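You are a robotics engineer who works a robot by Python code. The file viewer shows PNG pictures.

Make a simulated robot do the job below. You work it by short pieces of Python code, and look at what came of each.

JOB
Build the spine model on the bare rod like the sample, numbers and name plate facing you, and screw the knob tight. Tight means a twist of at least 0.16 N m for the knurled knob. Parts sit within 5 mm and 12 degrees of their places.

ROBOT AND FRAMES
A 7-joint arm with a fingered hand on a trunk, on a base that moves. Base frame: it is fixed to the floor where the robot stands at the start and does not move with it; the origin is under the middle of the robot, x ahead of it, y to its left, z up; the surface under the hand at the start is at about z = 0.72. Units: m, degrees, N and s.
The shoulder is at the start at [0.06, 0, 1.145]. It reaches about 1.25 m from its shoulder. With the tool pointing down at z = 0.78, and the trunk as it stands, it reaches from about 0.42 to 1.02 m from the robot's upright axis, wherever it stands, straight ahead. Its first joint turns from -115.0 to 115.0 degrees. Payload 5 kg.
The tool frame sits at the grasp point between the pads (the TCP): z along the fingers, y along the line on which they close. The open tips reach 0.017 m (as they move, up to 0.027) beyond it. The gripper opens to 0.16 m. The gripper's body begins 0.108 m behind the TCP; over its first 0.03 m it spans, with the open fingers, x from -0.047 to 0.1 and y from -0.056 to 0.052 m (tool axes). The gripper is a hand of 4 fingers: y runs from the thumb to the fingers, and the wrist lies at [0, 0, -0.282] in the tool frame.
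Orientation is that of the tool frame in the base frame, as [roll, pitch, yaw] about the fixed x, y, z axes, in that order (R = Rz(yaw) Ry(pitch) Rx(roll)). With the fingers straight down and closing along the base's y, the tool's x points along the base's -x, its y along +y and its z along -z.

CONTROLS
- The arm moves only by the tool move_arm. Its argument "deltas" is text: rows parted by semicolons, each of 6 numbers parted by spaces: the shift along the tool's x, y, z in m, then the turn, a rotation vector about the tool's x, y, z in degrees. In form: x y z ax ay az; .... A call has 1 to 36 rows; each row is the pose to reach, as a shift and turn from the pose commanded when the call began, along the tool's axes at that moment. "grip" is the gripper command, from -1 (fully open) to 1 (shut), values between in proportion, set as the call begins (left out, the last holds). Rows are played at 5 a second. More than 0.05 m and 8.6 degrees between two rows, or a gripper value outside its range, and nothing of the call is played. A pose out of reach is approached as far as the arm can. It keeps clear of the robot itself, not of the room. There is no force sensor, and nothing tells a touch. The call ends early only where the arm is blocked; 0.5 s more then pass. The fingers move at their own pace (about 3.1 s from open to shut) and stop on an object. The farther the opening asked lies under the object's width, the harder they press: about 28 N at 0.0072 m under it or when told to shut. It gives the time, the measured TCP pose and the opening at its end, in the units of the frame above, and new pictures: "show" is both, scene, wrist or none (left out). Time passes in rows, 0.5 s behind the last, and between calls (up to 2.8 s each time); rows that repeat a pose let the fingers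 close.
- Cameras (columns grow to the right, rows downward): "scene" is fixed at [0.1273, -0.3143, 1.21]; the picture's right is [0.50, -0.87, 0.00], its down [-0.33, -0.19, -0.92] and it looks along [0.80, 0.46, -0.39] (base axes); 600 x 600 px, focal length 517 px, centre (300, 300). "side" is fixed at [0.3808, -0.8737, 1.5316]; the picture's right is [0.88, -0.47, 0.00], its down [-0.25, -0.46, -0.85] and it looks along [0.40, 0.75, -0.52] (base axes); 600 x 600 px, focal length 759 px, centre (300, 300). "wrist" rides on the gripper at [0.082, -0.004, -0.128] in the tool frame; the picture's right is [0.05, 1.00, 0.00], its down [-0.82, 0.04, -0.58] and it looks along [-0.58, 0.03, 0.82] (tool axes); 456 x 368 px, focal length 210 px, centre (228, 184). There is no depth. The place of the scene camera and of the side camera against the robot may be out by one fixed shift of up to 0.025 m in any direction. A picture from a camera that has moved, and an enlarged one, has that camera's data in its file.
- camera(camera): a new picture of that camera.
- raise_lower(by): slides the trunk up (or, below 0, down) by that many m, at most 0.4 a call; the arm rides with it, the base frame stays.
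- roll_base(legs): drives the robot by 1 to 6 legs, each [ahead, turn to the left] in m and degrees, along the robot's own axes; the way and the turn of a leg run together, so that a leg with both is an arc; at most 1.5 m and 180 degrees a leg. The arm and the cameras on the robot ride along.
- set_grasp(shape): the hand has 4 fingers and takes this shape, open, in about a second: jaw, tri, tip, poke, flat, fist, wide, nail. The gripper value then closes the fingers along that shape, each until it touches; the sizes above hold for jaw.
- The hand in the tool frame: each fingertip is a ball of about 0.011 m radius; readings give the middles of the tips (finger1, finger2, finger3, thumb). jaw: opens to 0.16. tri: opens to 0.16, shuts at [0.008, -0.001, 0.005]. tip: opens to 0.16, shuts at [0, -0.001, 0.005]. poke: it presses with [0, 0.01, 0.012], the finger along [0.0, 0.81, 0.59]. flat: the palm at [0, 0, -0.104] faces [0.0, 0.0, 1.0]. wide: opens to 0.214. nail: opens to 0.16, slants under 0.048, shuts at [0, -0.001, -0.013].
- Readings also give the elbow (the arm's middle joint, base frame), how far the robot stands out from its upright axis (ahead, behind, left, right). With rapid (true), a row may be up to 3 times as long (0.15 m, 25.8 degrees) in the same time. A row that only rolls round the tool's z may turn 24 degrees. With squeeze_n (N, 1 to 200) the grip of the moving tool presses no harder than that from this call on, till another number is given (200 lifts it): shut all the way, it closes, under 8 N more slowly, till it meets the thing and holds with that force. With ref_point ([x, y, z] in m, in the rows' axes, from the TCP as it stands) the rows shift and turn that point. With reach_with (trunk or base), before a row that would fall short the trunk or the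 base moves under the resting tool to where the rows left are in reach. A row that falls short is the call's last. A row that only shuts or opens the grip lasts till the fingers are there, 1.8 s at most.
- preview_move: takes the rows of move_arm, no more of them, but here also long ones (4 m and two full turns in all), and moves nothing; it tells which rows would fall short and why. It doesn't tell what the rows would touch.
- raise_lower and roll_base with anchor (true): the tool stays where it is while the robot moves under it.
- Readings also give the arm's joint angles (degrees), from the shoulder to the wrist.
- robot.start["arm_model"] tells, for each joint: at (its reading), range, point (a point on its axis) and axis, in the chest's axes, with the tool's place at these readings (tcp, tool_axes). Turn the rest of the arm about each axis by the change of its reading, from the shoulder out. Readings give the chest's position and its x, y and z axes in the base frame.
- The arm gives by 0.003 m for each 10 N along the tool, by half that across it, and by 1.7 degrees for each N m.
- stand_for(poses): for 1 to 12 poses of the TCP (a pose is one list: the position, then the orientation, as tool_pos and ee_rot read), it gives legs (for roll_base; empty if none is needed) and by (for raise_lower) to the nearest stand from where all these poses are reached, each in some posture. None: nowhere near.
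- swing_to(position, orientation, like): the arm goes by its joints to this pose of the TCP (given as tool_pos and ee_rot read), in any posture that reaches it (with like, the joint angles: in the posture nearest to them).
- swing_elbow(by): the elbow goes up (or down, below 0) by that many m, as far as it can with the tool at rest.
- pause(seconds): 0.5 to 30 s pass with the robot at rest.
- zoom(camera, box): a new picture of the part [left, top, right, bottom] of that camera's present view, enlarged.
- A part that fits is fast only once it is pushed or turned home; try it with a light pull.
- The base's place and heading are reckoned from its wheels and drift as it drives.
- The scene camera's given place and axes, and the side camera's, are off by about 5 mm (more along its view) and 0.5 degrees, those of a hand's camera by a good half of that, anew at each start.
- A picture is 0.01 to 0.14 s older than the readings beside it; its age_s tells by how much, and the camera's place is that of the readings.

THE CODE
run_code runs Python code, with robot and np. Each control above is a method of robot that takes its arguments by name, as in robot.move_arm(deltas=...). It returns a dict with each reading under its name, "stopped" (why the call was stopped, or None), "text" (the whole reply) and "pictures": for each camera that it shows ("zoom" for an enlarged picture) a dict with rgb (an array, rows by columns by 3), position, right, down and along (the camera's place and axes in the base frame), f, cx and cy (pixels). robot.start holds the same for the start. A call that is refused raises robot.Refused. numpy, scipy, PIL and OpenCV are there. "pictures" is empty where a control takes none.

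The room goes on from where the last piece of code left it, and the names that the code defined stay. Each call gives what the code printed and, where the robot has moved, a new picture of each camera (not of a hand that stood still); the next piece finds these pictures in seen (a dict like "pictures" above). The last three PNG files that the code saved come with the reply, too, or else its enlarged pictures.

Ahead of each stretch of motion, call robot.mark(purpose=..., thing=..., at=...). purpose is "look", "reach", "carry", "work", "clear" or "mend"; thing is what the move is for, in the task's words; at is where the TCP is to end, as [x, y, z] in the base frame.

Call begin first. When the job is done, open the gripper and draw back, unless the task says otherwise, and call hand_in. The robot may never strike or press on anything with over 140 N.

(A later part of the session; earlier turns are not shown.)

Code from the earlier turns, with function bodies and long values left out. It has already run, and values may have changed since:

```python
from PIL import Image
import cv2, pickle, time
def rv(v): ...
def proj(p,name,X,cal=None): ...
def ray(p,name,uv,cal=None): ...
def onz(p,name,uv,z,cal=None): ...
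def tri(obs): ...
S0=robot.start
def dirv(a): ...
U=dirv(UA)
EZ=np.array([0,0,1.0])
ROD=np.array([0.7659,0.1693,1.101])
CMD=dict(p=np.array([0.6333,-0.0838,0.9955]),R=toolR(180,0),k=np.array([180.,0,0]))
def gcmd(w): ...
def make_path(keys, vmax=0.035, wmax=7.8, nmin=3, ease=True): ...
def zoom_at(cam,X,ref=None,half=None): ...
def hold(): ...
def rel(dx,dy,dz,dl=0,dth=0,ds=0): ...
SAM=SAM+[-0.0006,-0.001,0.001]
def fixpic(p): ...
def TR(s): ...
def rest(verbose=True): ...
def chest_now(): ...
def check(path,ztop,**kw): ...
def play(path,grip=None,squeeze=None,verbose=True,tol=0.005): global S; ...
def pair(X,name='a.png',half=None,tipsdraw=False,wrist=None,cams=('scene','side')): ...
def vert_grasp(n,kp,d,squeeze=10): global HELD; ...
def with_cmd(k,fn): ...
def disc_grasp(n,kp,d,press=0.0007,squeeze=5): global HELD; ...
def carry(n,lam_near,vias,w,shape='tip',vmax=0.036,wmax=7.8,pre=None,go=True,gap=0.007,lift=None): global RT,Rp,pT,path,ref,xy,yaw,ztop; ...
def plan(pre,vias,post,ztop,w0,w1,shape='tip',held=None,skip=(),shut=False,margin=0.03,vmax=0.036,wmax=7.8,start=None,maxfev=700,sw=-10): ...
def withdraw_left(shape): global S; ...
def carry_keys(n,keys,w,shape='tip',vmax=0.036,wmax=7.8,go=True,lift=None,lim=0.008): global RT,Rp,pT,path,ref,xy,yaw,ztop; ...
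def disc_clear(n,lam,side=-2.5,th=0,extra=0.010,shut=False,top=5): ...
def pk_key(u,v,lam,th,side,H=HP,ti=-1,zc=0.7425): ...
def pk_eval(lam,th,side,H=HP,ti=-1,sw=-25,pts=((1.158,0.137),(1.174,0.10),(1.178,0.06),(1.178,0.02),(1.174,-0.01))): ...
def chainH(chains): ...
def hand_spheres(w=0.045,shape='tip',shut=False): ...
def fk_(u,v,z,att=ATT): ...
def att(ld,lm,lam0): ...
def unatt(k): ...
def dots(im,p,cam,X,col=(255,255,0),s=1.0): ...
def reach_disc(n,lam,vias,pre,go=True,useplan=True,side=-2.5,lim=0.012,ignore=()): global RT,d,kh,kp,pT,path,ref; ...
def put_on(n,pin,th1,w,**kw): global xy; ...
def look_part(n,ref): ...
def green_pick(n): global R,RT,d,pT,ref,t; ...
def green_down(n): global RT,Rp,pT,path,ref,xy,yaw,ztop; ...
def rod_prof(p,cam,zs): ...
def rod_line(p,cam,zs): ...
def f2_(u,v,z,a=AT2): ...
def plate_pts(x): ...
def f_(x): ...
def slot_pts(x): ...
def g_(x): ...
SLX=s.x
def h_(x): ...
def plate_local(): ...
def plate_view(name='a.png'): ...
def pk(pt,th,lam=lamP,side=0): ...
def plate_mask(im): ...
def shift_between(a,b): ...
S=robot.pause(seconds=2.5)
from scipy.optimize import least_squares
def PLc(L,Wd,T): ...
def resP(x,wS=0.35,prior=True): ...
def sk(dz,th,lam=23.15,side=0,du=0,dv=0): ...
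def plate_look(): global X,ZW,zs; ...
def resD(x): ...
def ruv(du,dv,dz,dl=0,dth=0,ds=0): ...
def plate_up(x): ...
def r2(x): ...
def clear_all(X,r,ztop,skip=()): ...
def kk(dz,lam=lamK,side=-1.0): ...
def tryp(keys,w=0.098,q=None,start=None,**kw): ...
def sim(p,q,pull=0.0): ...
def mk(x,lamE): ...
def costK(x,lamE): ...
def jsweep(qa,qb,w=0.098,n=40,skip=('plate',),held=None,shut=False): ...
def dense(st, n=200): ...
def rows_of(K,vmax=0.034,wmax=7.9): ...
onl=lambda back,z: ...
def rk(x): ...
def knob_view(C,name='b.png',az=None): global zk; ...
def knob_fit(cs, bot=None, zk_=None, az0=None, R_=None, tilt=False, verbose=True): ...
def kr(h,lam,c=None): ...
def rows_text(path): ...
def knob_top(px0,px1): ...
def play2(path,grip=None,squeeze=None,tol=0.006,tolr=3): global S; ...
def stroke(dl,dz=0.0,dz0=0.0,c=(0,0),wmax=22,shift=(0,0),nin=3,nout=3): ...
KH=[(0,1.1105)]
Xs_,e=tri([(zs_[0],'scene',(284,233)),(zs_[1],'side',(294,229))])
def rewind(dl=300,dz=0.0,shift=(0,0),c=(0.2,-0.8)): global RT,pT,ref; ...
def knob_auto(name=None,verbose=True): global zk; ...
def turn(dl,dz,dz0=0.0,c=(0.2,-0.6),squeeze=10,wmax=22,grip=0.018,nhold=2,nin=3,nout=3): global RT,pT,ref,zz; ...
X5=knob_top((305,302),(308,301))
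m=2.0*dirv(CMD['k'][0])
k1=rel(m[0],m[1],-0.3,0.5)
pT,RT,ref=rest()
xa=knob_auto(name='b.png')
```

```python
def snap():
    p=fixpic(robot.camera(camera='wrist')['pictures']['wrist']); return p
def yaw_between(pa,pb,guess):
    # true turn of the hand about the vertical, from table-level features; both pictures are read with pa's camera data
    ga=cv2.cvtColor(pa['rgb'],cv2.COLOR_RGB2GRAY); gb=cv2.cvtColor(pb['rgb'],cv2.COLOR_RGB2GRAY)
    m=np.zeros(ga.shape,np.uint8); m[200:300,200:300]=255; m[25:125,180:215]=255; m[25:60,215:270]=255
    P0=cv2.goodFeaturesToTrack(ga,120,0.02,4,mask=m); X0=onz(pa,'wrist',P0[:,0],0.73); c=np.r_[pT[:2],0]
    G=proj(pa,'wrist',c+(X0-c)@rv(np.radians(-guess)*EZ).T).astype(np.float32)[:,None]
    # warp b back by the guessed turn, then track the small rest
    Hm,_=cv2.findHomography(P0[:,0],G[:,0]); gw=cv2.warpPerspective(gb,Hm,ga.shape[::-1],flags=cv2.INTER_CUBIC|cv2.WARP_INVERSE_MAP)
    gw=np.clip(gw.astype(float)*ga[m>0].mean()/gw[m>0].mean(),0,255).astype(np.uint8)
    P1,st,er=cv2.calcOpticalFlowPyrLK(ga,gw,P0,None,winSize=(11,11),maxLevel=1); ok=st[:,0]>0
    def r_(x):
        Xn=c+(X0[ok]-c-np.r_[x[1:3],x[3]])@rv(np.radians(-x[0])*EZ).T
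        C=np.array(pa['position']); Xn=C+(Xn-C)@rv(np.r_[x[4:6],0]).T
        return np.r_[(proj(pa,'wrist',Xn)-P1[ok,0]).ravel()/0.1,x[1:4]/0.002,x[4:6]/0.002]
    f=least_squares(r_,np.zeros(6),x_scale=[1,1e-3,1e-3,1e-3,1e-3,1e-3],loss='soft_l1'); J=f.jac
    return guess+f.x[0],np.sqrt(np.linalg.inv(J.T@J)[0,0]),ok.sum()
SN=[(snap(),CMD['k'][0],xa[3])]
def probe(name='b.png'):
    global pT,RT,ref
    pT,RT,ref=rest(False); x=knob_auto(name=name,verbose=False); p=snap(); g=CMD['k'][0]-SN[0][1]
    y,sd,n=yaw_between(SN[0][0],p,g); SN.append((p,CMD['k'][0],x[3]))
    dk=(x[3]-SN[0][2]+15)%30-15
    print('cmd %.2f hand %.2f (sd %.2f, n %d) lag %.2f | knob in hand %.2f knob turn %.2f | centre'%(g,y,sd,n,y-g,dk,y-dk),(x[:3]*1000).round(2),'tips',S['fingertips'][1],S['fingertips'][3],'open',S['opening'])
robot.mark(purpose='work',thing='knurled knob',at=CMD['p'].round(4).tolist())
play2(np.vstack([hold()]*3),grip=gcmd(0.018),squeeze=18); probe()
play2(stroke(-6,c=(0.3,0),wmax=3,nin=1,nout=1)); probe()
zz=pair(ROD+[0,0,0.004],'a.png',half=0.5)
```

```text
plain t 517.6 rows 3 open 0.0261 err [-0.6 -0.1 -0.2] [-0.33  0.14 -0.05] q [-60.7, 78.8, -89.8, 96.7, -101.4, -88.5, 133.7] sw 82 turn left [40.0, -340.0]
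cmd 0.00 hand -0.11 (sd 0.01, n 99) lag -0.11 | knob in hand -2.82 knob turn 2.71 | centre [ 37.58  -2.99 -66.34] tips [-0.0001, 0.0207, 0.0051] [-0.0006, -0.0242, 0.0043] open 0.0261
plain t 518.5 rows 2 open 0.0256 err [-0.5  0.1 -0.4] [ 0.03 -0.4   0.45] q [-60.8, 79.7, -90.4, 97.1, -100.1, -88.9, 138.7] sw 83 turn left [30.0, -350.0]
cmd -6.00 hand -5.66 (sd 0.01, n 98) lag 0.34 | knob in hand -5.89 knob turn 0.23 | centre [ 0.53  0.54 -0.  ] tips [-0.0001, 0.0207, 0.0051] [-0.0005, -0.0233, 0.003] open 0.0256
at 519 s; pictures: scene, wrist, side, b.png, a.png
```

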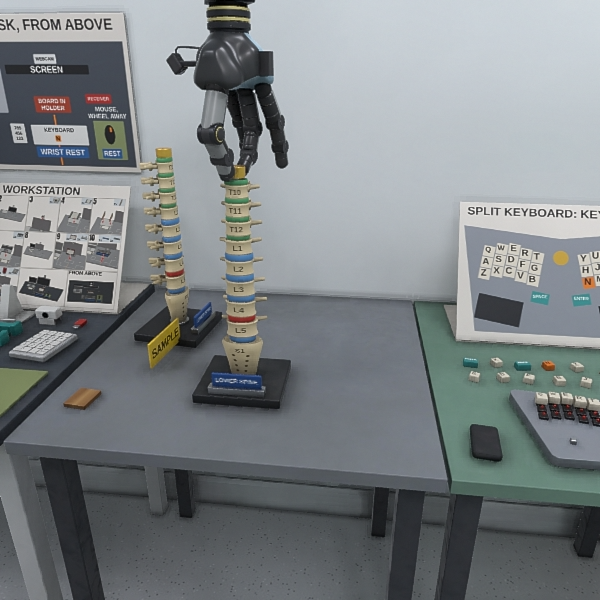

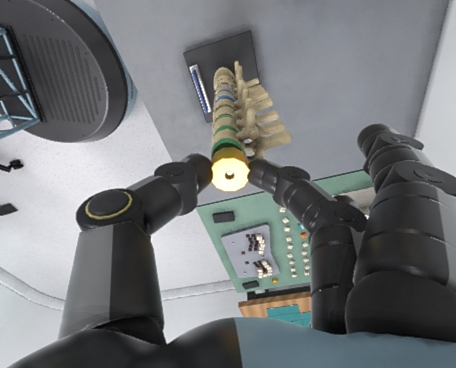

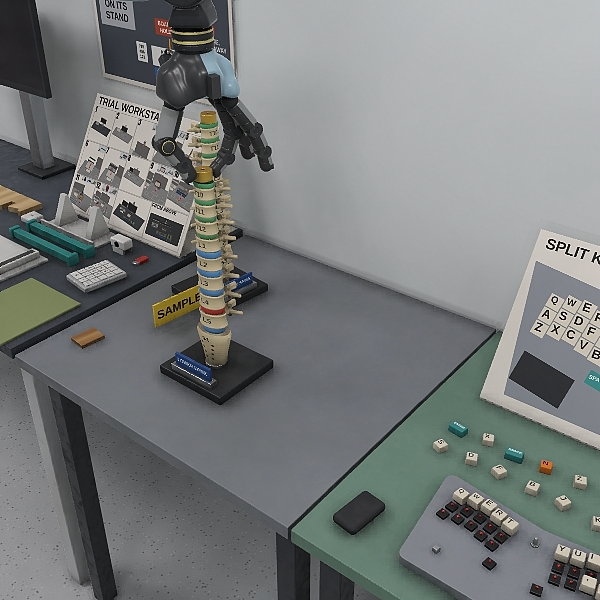

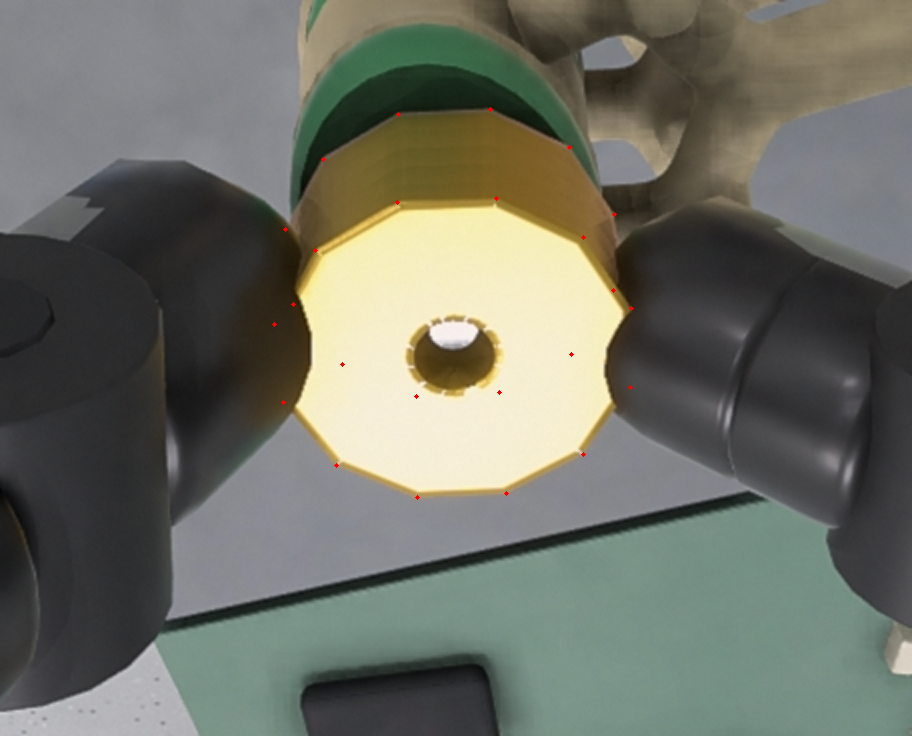

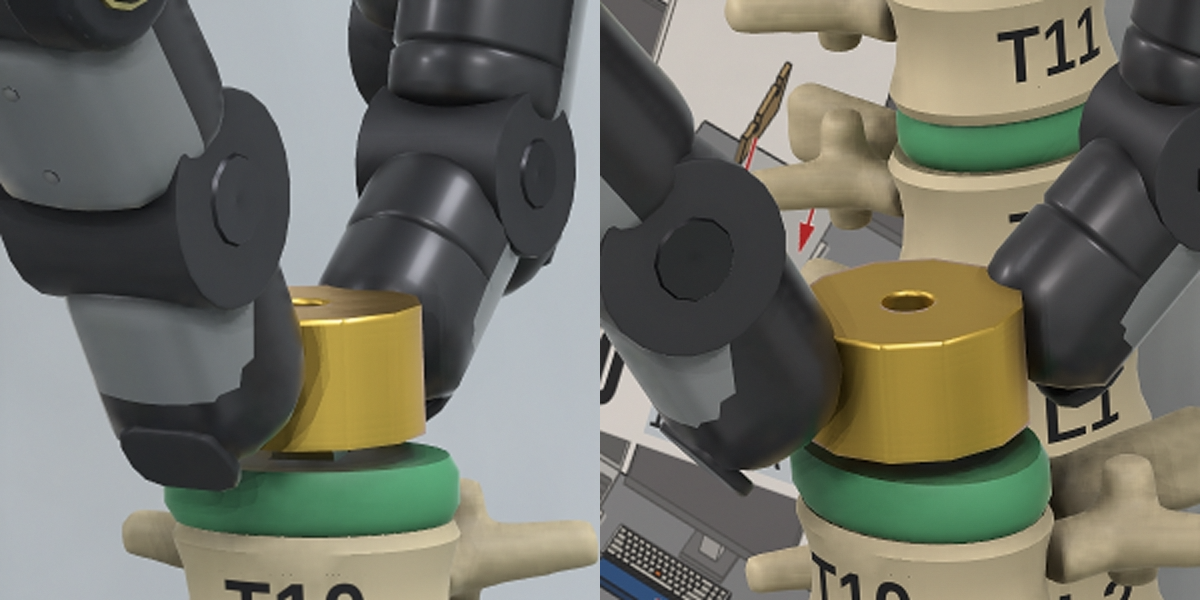

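```python
play2(stroke(-4,c=(0.3,0),wmax=2,nin=1,nout=1)); probe()
zz=pair(ROD+[0,0,0.004],'a.png',half=0.5)
zb=pair(np.array(SLX[:3])+[0,0,0.02],'c.png',half=1.0)
```

```text
plain t 519.3 rows 2 open 0.0256 err [-0.6  0.5 -0.5] [ 0.   -0.3   0.45] q [-60.8, 79.8, -90.5, 97.1, -100.0, -89.1, 142.7] sw 83 turn left [30.0, -350.0]
cmd -10.00 hand -9.46 (sd 0.01, n 98) lag 0.54 | knob in hand -2.82 knob turn -6.64 | centre [ 37.58  -2.99 -66.34] tips [-0.0001, 0.0207, 0.0051] [-0.0005, -0.0233, 0.003] open 0.0256
at 519 s; pictures: scene, wrist, side, b.png, a.png, c.png
```

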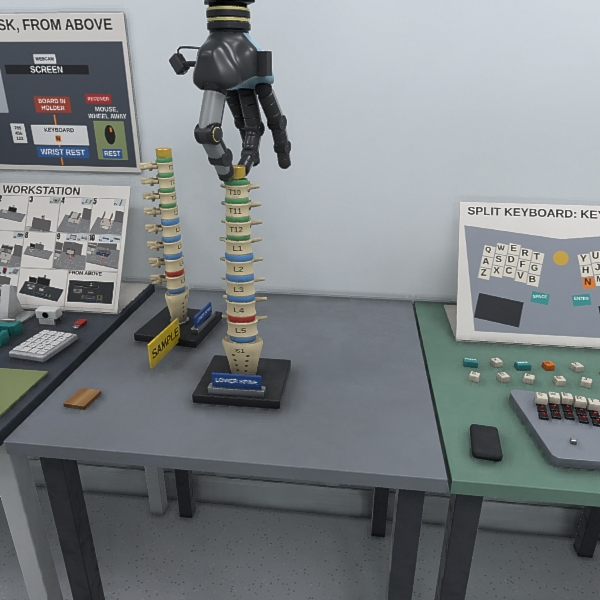

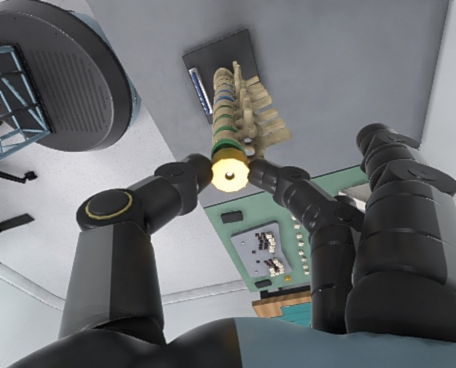

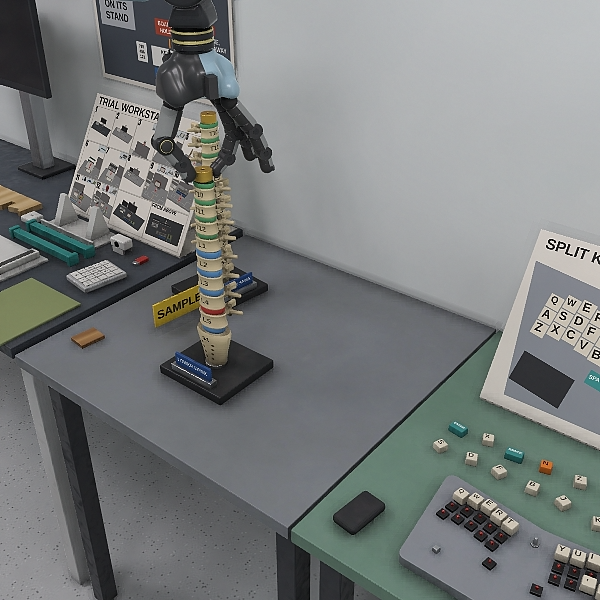

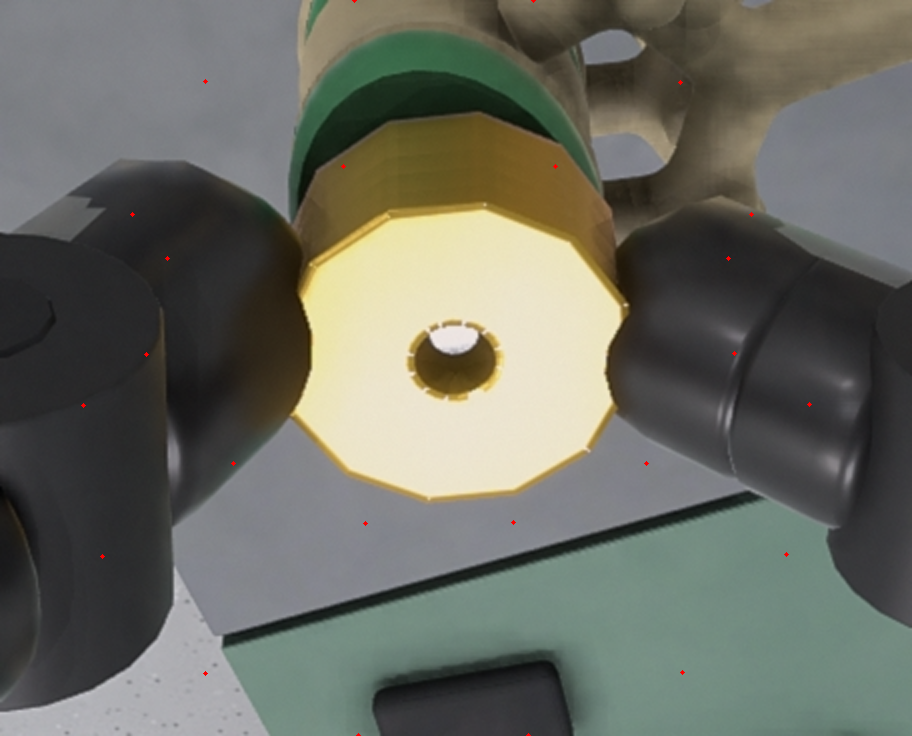

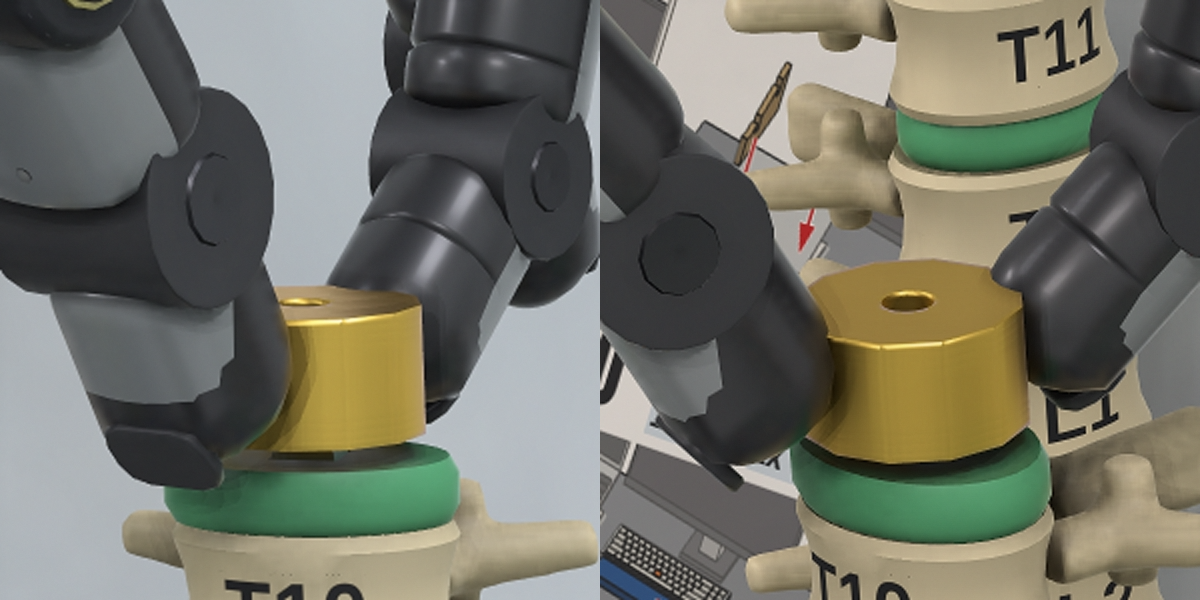

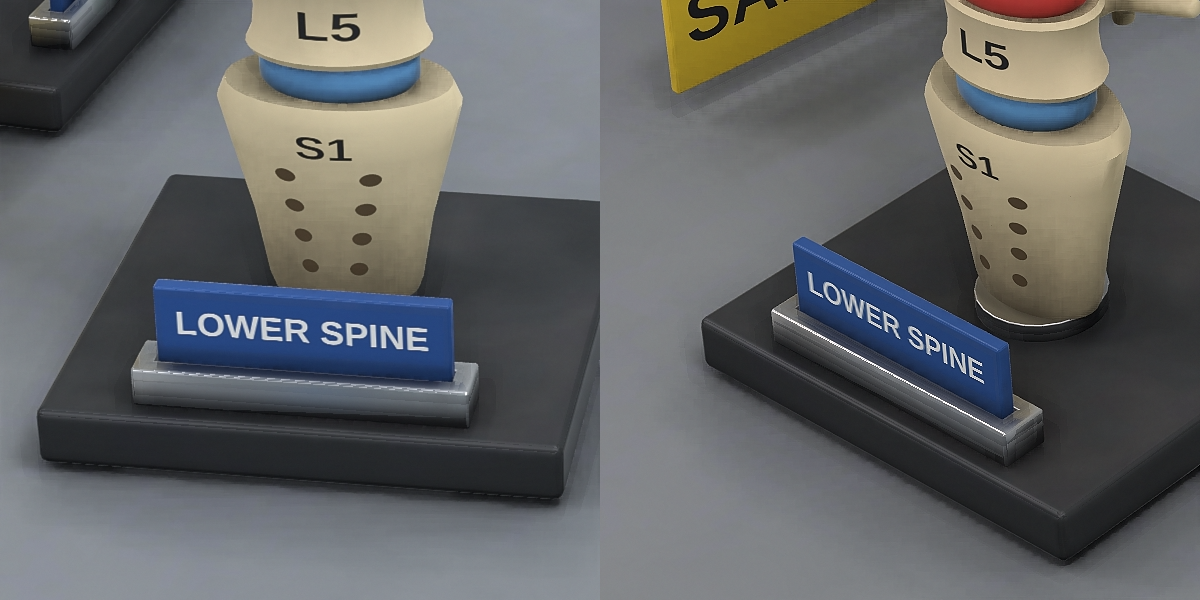

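```python
robot.mark(purpose='work',thing='knurled knob',at=rel(0,0,2.5)[:3].round(4).tolist())
play2(np.array([rel(0,0,1.3),rel(0,0,2.6)]))
pT,RT,ref=rest(); p_=snap(); print('hand turn',yaw_between(SN[0][0],p_,-10))
zz=pair(ROD+[0,0,0.004],'a.png',half=0.5)
```

```text
plain t 520.0 rows 2 open 0.0252 err [-0.2  0.5 -2.4] [0.1  0.   0.35] q [-60.7, 79.7, -90.5, 96.9, -100.2, -89.1, 142.9] sw 83 turn left [30.0, -350.0]
rest err mm [-1.   0.3 -2. ] deg [-0.   -0.01  0.48]
hand turn (np.float64(-9.660518733456632), np.float64(0.016154061971597657), np.int64(98))
at 520 s; pictures: scene, wrist, side, a.png
```

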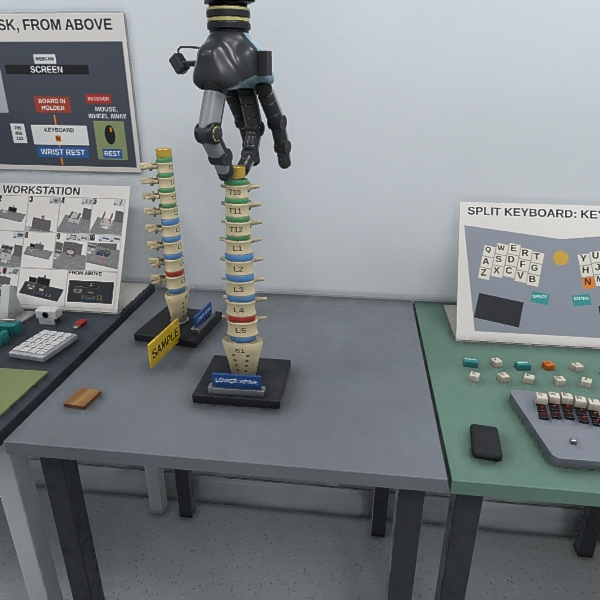

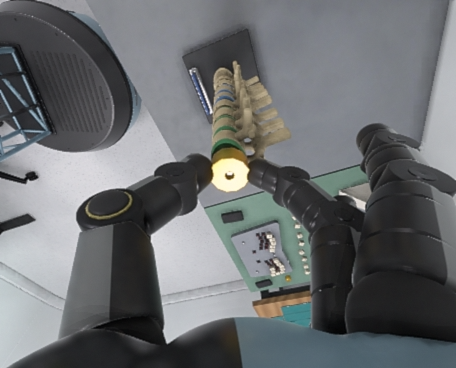

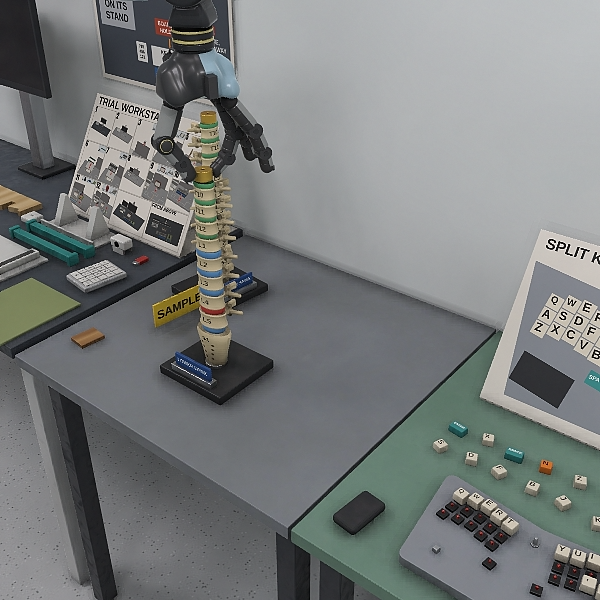

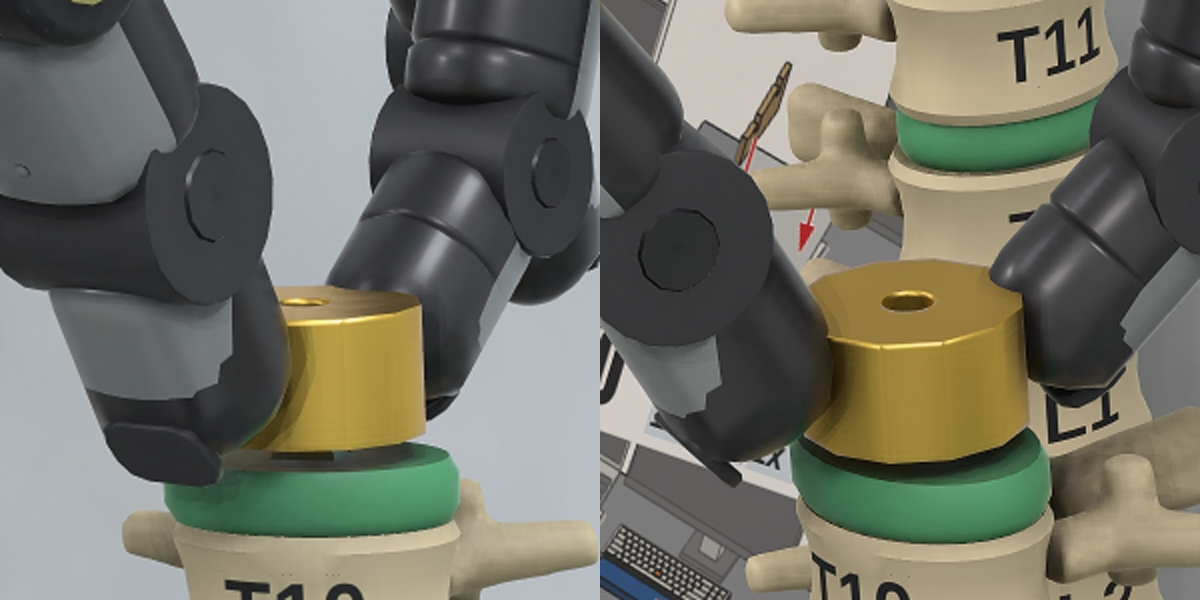

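```python
robot.mark(purpose='clear',thing='knurled knob',at=CMD['p'].round(4).tolist())
play2(np.vstack([hold()]),grip=gcmd(0.05))
pT,RT,ref=rest(); p_=snap(); print('hand turn',yaw_between(SN[0][0],p_,-10))
zz=pair(ROD+[0,0,0.004],'a.png',half=0.5)
ch,hd=chest_now()
pB=make_path([rel(0,0,35),[0.68,0.19,1.175,100,0,0],[0.56,0.24,1.17,115,0,0]],vmax=0.036)
b,qs,P=check(pB,1.106,w=0.08,shape='tip',skip=('knob',)); print(qs[::3].round(0))
```

```text
plain t 521.6 rows 1 open 0.0502 err [ 0.4  0.4 -0.5] [ 0.   -0.2  -0.05] q [-60.7, 79.7, -90.7, 96.8, -100.2, -89.2, 143.4] sw 83 turn left [30.0, -350.0]
rest err mm [0.8 0.4 0.2] deg [-0.   -0.07 -0.  ]
hand turn (np.float64(-10.063011615984111), np.float64(0.012436620000385486), np.int64(98))
rows 10 tight: [('hand:stack', 3, 0), ('hand:rod', 33, 0), ('hand:sample', 183, 4), ('arm:stack', 232, 0), ('arm:rod', 239, 0), ('hand:wall', 303, 0), ('hand:nplate', 321, 0)]
  q end [ -86.   74.  -99.  121. -108.  -90.  119.] sw 81 limit margin [26. 75. 48. 26. 56. 23. 28.] min|j6| 89.0 max step [4. 1. 2. 4. 2. 1. 4.]
[[ -61.   80.  -91.   97. -100.  -89.  143.]
 [ -64.   76.  -94.  100. -104.  -92.  140.]
 [ -75.   74.  -97.  112. -107.  -91.  127.]
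 [ -85.   74.  -99.  120. -108.  -90.  120.]]
at 522 s; pictures: scene, wrist, side, a.png
```

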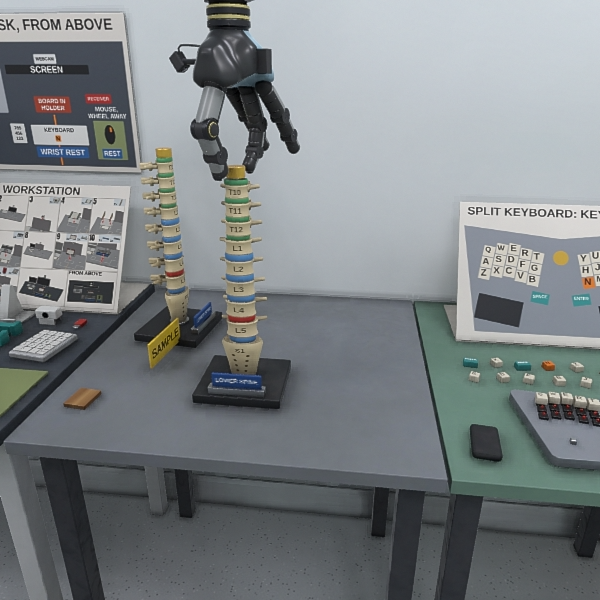

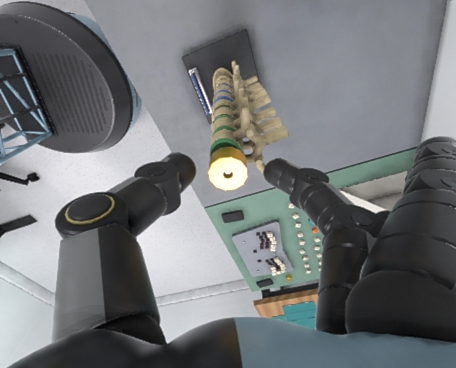

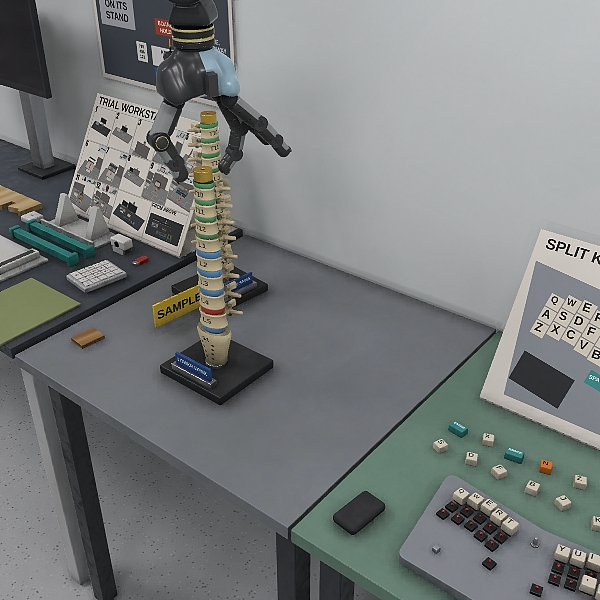

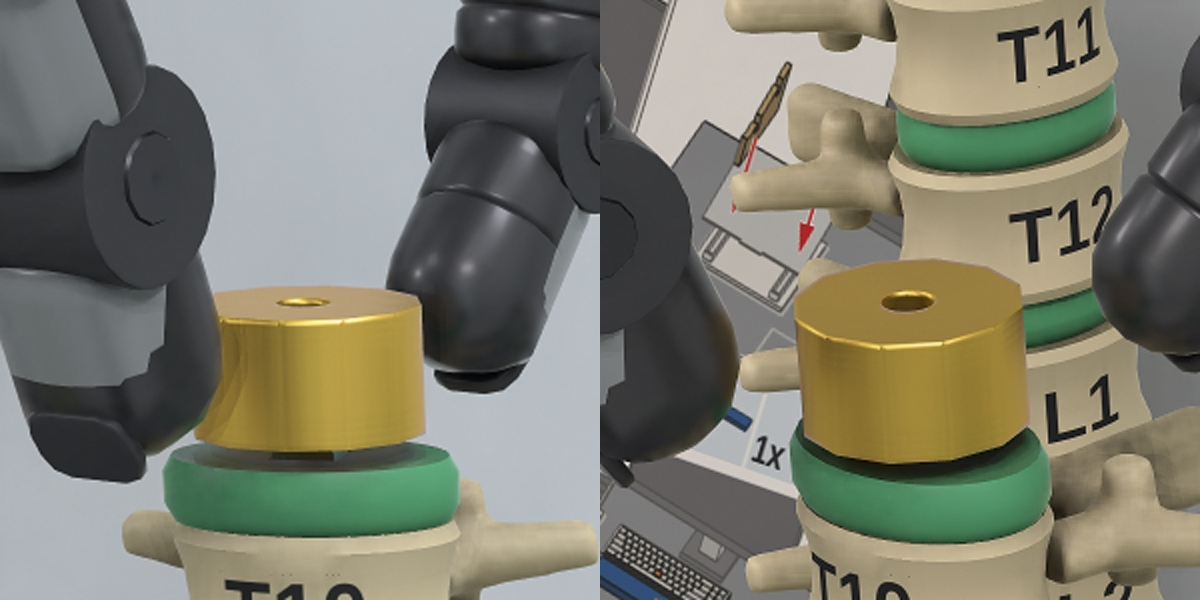

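```python
robot.mark(purpose='clear',thing='spine model',at=pB[-1,:3].round(4).tolist())
play(pB,grip=-1)
ims=[]
for cam in ('scene','side'):
    for X_ in (ROD,SAM):
        col=[zoom_at(cam,np.r_[X_[:2],z],S0['pictures'][cam],1.25) for z in (1.03,0.83)]
        ims.append(np.vstack([c['rgb'][:,110:490] for c in col]))
Image.fromarray(np.hstack(ims)).save('a.png')
```

```text
t 524.0 rows 10 open 0.16 err [-1.   2.1  0.1] [-0.3 -0.1  0. ] q [-86.7, 74.4, -99.4, 120.6, -108.4, -89.6, 119.5] sw 82 chest z 1.2974
at 524 s; pictures: scene, wrist, side, a.png
```

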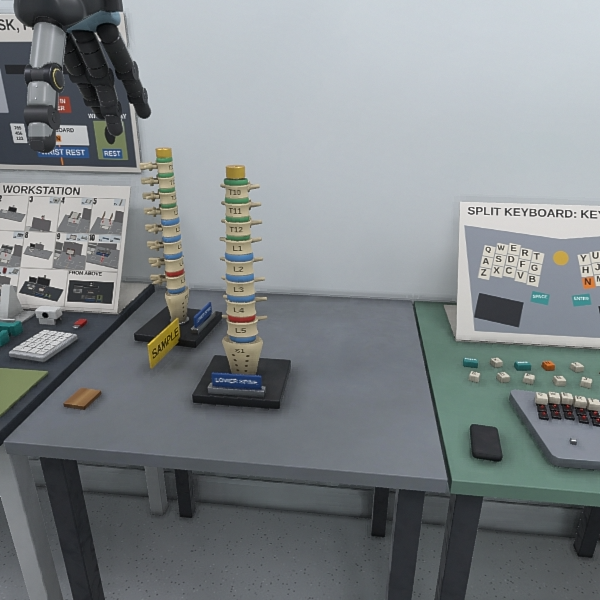

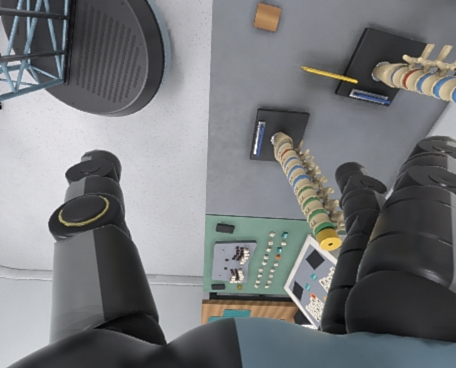

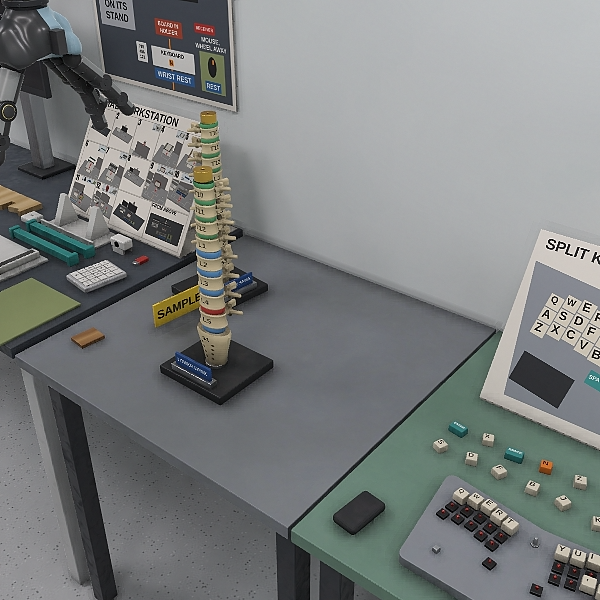

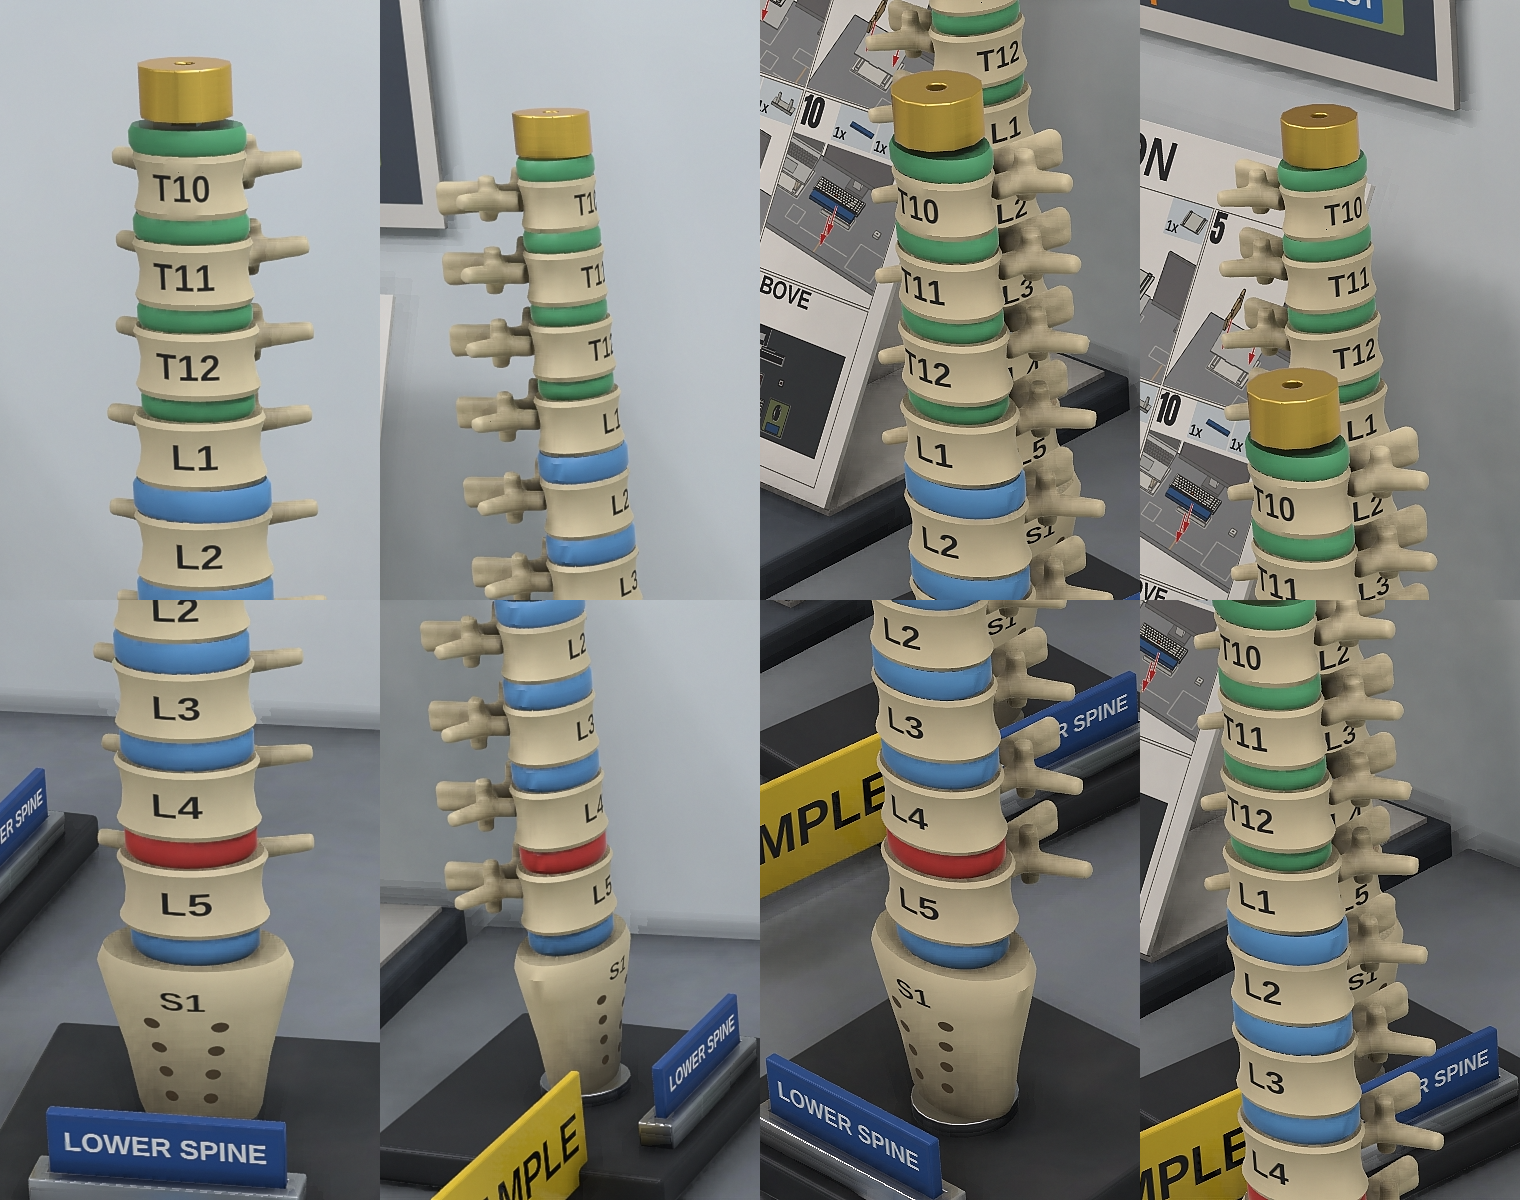

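```python
ZA={}
rows=[]
for cam in ('scene','side'):
    r=[]
    for z in (1.045,0.95,0.855):
        z_=zoom_at(cam,np.r_[ROD[:2]+0.012*U[:2],z],S0['pictures'][cam],0.9); ZA[cam,z]=z_; r.append(z_['rgb'])
    rows.append(np.hstack(r))
Image.fromarray(np.vstack(rows)).save('a.png')
# heights of the discs along the side of each column that faces the scene camera
def bands(C):
    out=[]
    for zc in (1.045,0.95,0.855,0.80):
        z_=zoom_at('scene',np.r_[C[:2],zc],S0['pictures']['scene'],0.9); d=np.array(z_['position'])[:2]-C[:2]; d/=np.linalg.norm(d)
        zs=np.arange(zc-0.048,zc+0.048,0.0002); rr=0.018
        uv=proj(z_,'scene',np.c_[np.tile(C[:2]+rr*d,(len(zs),1)),zs]); px=np.array([z_['rgb'][int(v),int(u)] for u,v in uv]).astype(float)
        lab=np.where((px[:,2]>px[:,0]+35)&(px[:,2]>px[:,1]),1,np.where((px[:,1]>px[:,0]+25)&(px[:,1]>px[:,2]+10),2,np.where(px[:,0]>px[:,1]+70,3,0)))
        i=0
        while i<len(zs):
            j=i
            while j<len(zs) and lab[j]==lab[i]: j+=1
            if lab[i] and j-i>15 and i>0 and j<len(zs): out.append((round(zs[i],4),round(zs[j-1],4),' bgr'[lab[i]]))
            i=j
    return sorted(out)
for a in bands(ROD): print('mine',a)
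for a in bands(Xs_): print('sample',a)
```

```text
mine (np.float64(0.815), np.float64(0.8242), 'b')
mine (np.float64(0.8152), np.float64(0.824), 'b')
mine (np.float64(0.8532), np.float64(0.8616), 'r')
mine (np.float64(0.8894), np.float64(0.8994), 'b')
mine (np.float64(0.9248), np.float64(0.9354), 'b')
mine (np.float64(0.9598), np.float64(0.9704), 'b')
mine (np.float64(1.024), np.float64(1.0306), 'g')
mine (np.float64(1.0526), np.float64(1.0598), 'g')
mine (np.float64(1.0802), np.float64(1.0878), 'g')
sample (np.float64(0.814), np.float64(0.8222), 'b')
sample (np.float64(0.8142), np.float64(0.8222), 'b')
sample (np.float64(0.8524), np.float64(0.8602), 'r')
sample (np.float64(0.8886), np.float64(0.8984), 'b')
sample (np.float64(0.9246), np.float64(0.935), 'b')
sample (np.float64(0.9598), np.float64(0.9702), 'b')
sample (np.float64(1.0246), np.float64(1.0318), 'g')
sample (np.float64(1.0534), np.float64(1.0612), 'g')
sample (np.float64(1.0814), np.float64(1.0892), 'g')
at 524 s; pictures: a.png
```

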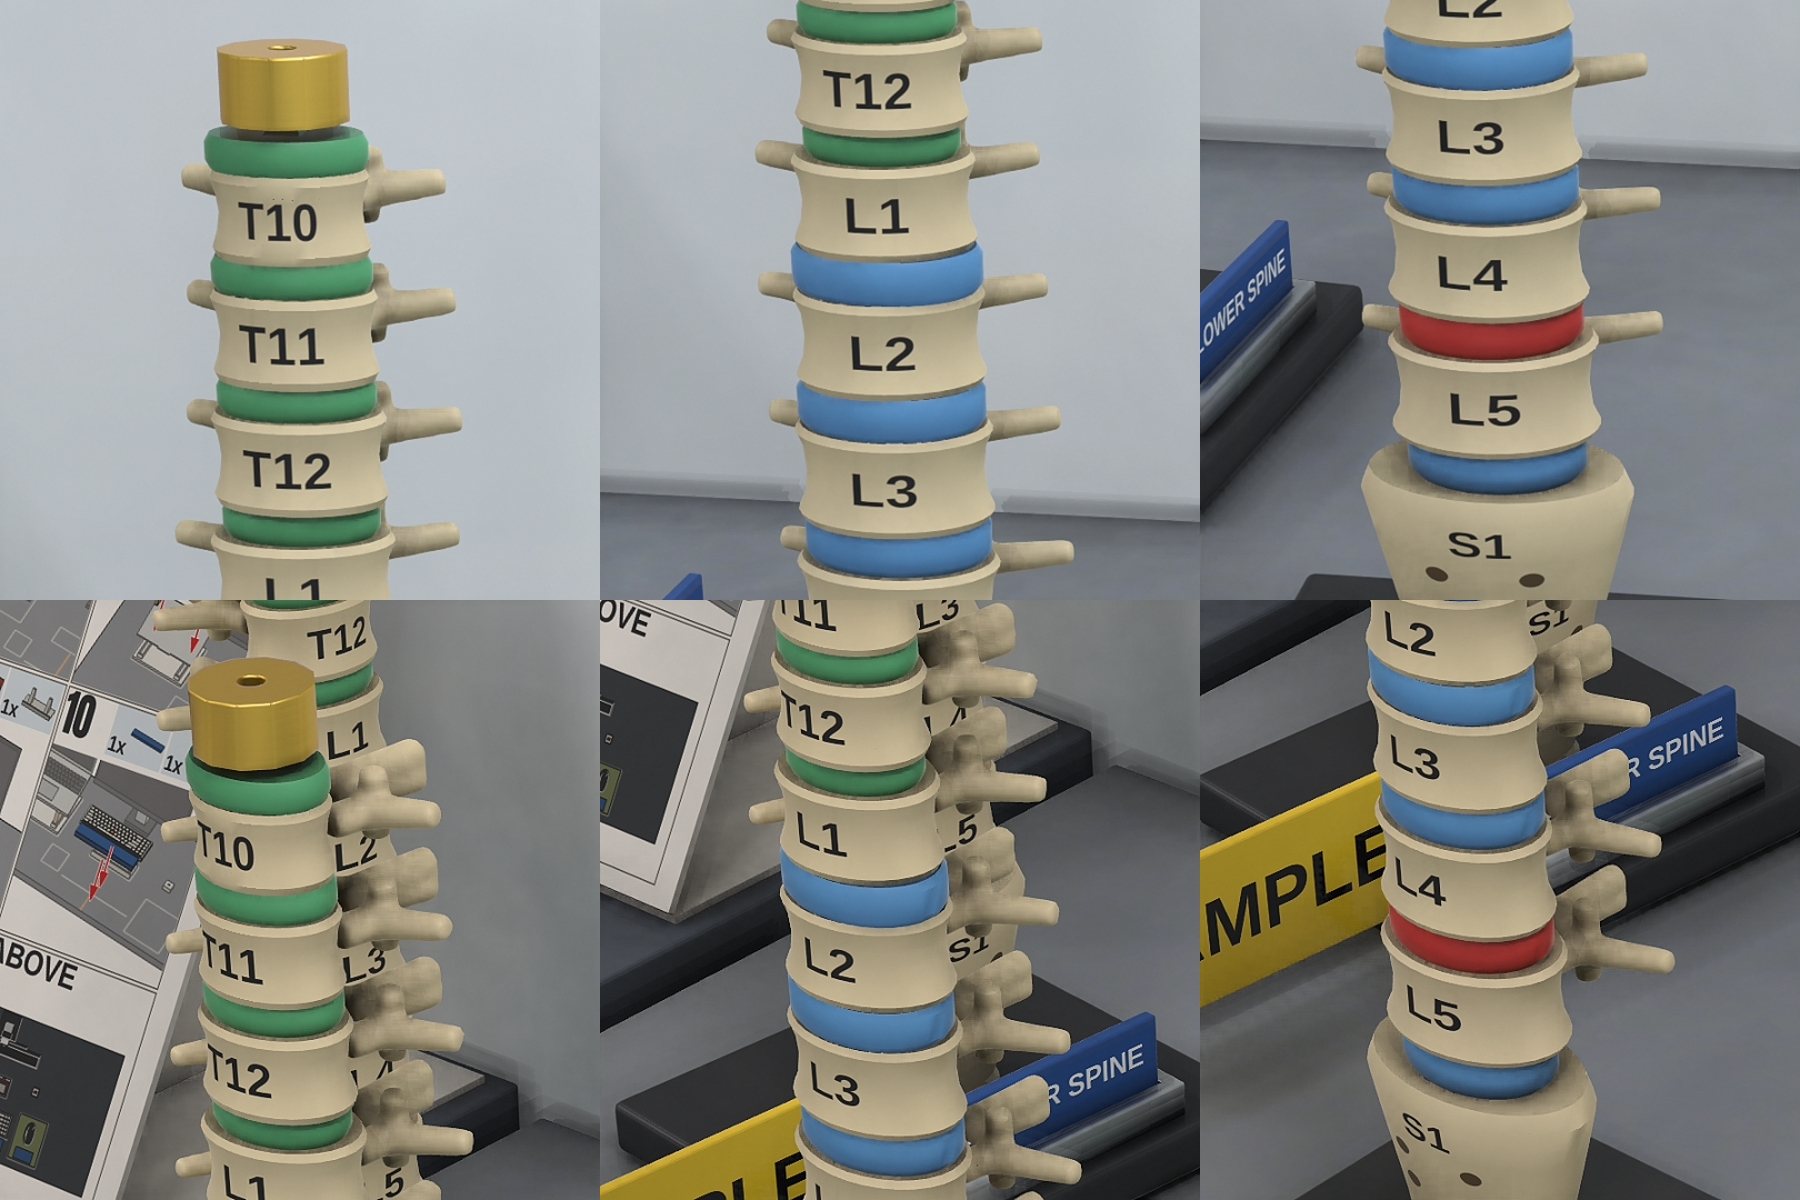

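```python
T={'T10':(1.045,(184,177),(443,182),(159,118),(438,214)),'T11':(1.045,(189,292),(453,300),(163,230),(449,326)),'T12':(1.045,(189,411),(460,419),(169,342),(461,437)),'L1':(1.045,(178,533),(457,535),(173,454),(471,541)),
   'L2':(0.95,(160,285),(445,286),(151,213),(456,311)),'L3':(0.855,(158,57),(445,64),None,(448,115)),'L4':(0.855,(169,184),(458,198),None,(459,243)),'L5':(0.855,(164,316),(460,323),None,(471,361))}
for k,(z,sl,sr,dl,dr) in T.items():
    Rr,e=tri([(ZA['scene',z],'scene',sr),(ZA['side',z],'side',dr)]); d_=Rr-ROD; azR=np.degrees(np.arctan2(d_[1],d_[0])); rad=np.hypot(*d_[:2])
    # left tip: same radius and height, on the scene camera's ray
    C,dv=ray(ZA['scene',z],'scene',sl); dv=dv[0]; a_=dv[:2]@dv[:2]; b_=2*dv[:2]@(C[:2]-ROD[:2]); c_=np.sum((C[:2]-ROD[:2])**2)-rad**2; t=(-b_+np.sqrt(b_*b_-4*a_*c_))/(2*a_); L=C+t*dv
    y1=np.degrees(np.arctan2(*(L-Rr)[1::-1]))-90-23.07; y2=None
    if dl: L2_,_=tri([(ZA['scene',z],'scene',sl),(ZA['side',z],'side',dl)]); y2=round(np.degrees(np.arctan2(*(L2_-Rr)[1::-1]))-90-23.07,1)
    print(k,'z %.4f'%Rr[2],'rad %.1f'%(rad*1000),'turn',round(y1,1),y2,'dz',round((L[2]-Rr[2])*1000,1),np.round(e[0]*1000,1))
a=S0['pictures']; now={c:robot.camera(camera=c)['pictures'][c]['rgb'] for c in ('scene','side')}
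Image.fromarray(np.vstack([np.hstack([a['scene']['rgb'],a['side']['rgb']]),np.hstack([now['scene'],now['side']])])).save('a.png')
```

```text
T10 z 1.0717 rad 41.2 turn 0.9 27.4 dz -0.5 0.1
T11 z 1.0437 rad 42.5 turn -0.2 29.2 dz -0.3 0.1
T12 z 1.0143 rad 43.9 turn 0.8 29.7 dz -0.3 0.2
L1 z 0.9839 rad 45.0 turn 6.7 30.2 dz -0.2 0.3
L2 z 0.9496 rad 46.3 turn 7.1 29.9 dz -0.4 0.4
L3 z 0.9145 rad 47.5 turn 3.8 None dz -0.0 0.0
L4 z 0.8782 rad 48.9 turn 0.9 None dz -0.1 0.3
L5 z 0.8410 rad 50.3 turn 4.3 None dz -0.3 0.2
at 524 s; pictures: a.png
```

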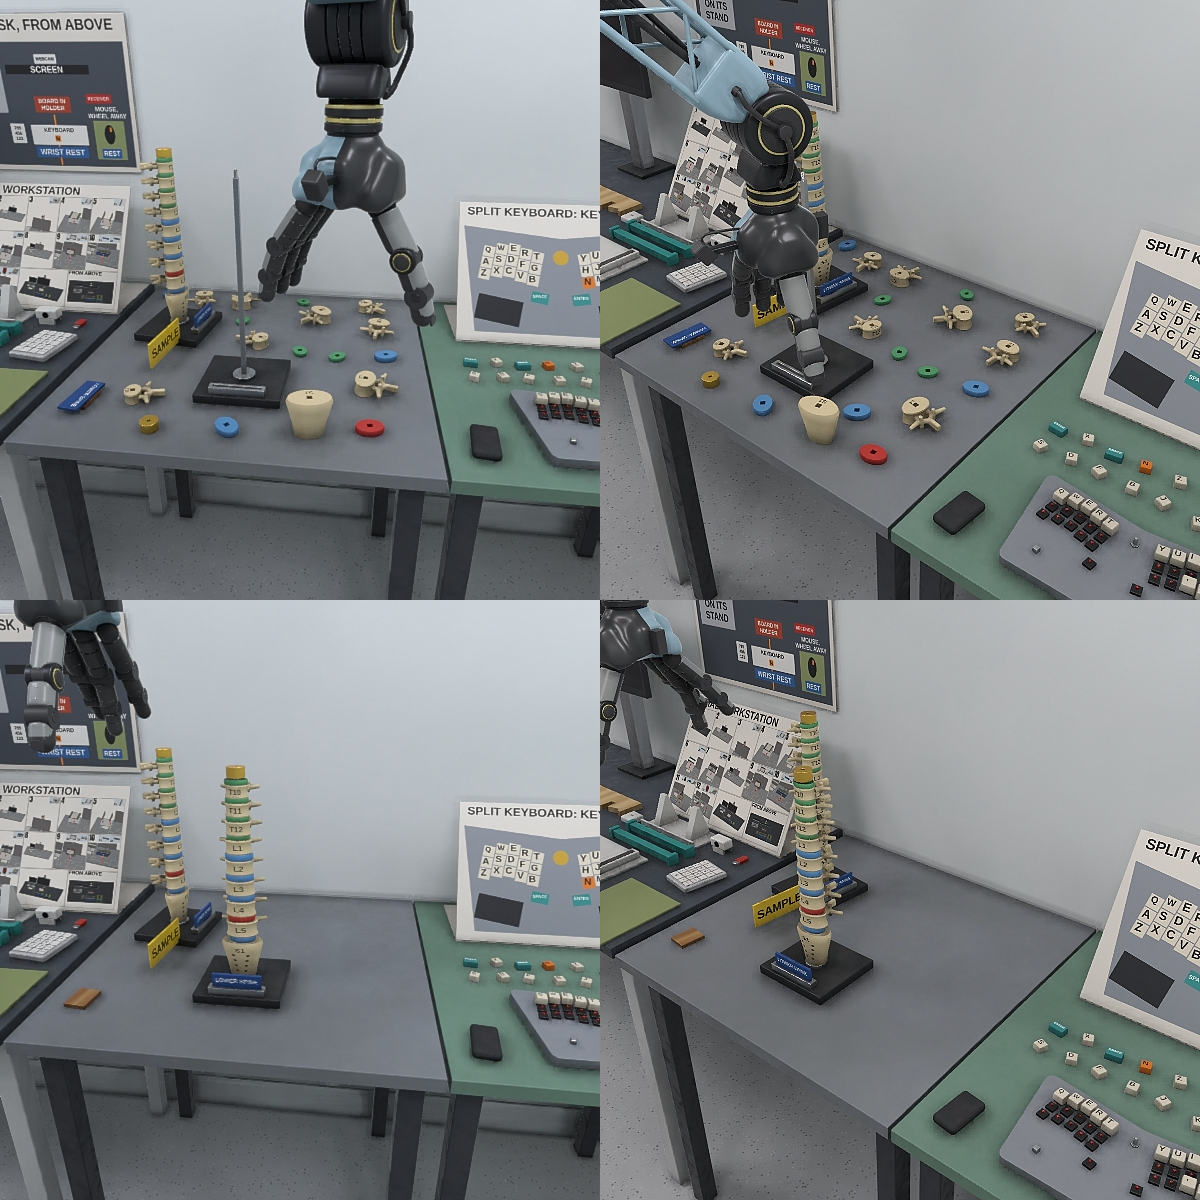

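Request:
hand_in()

```text
Handed in.
```

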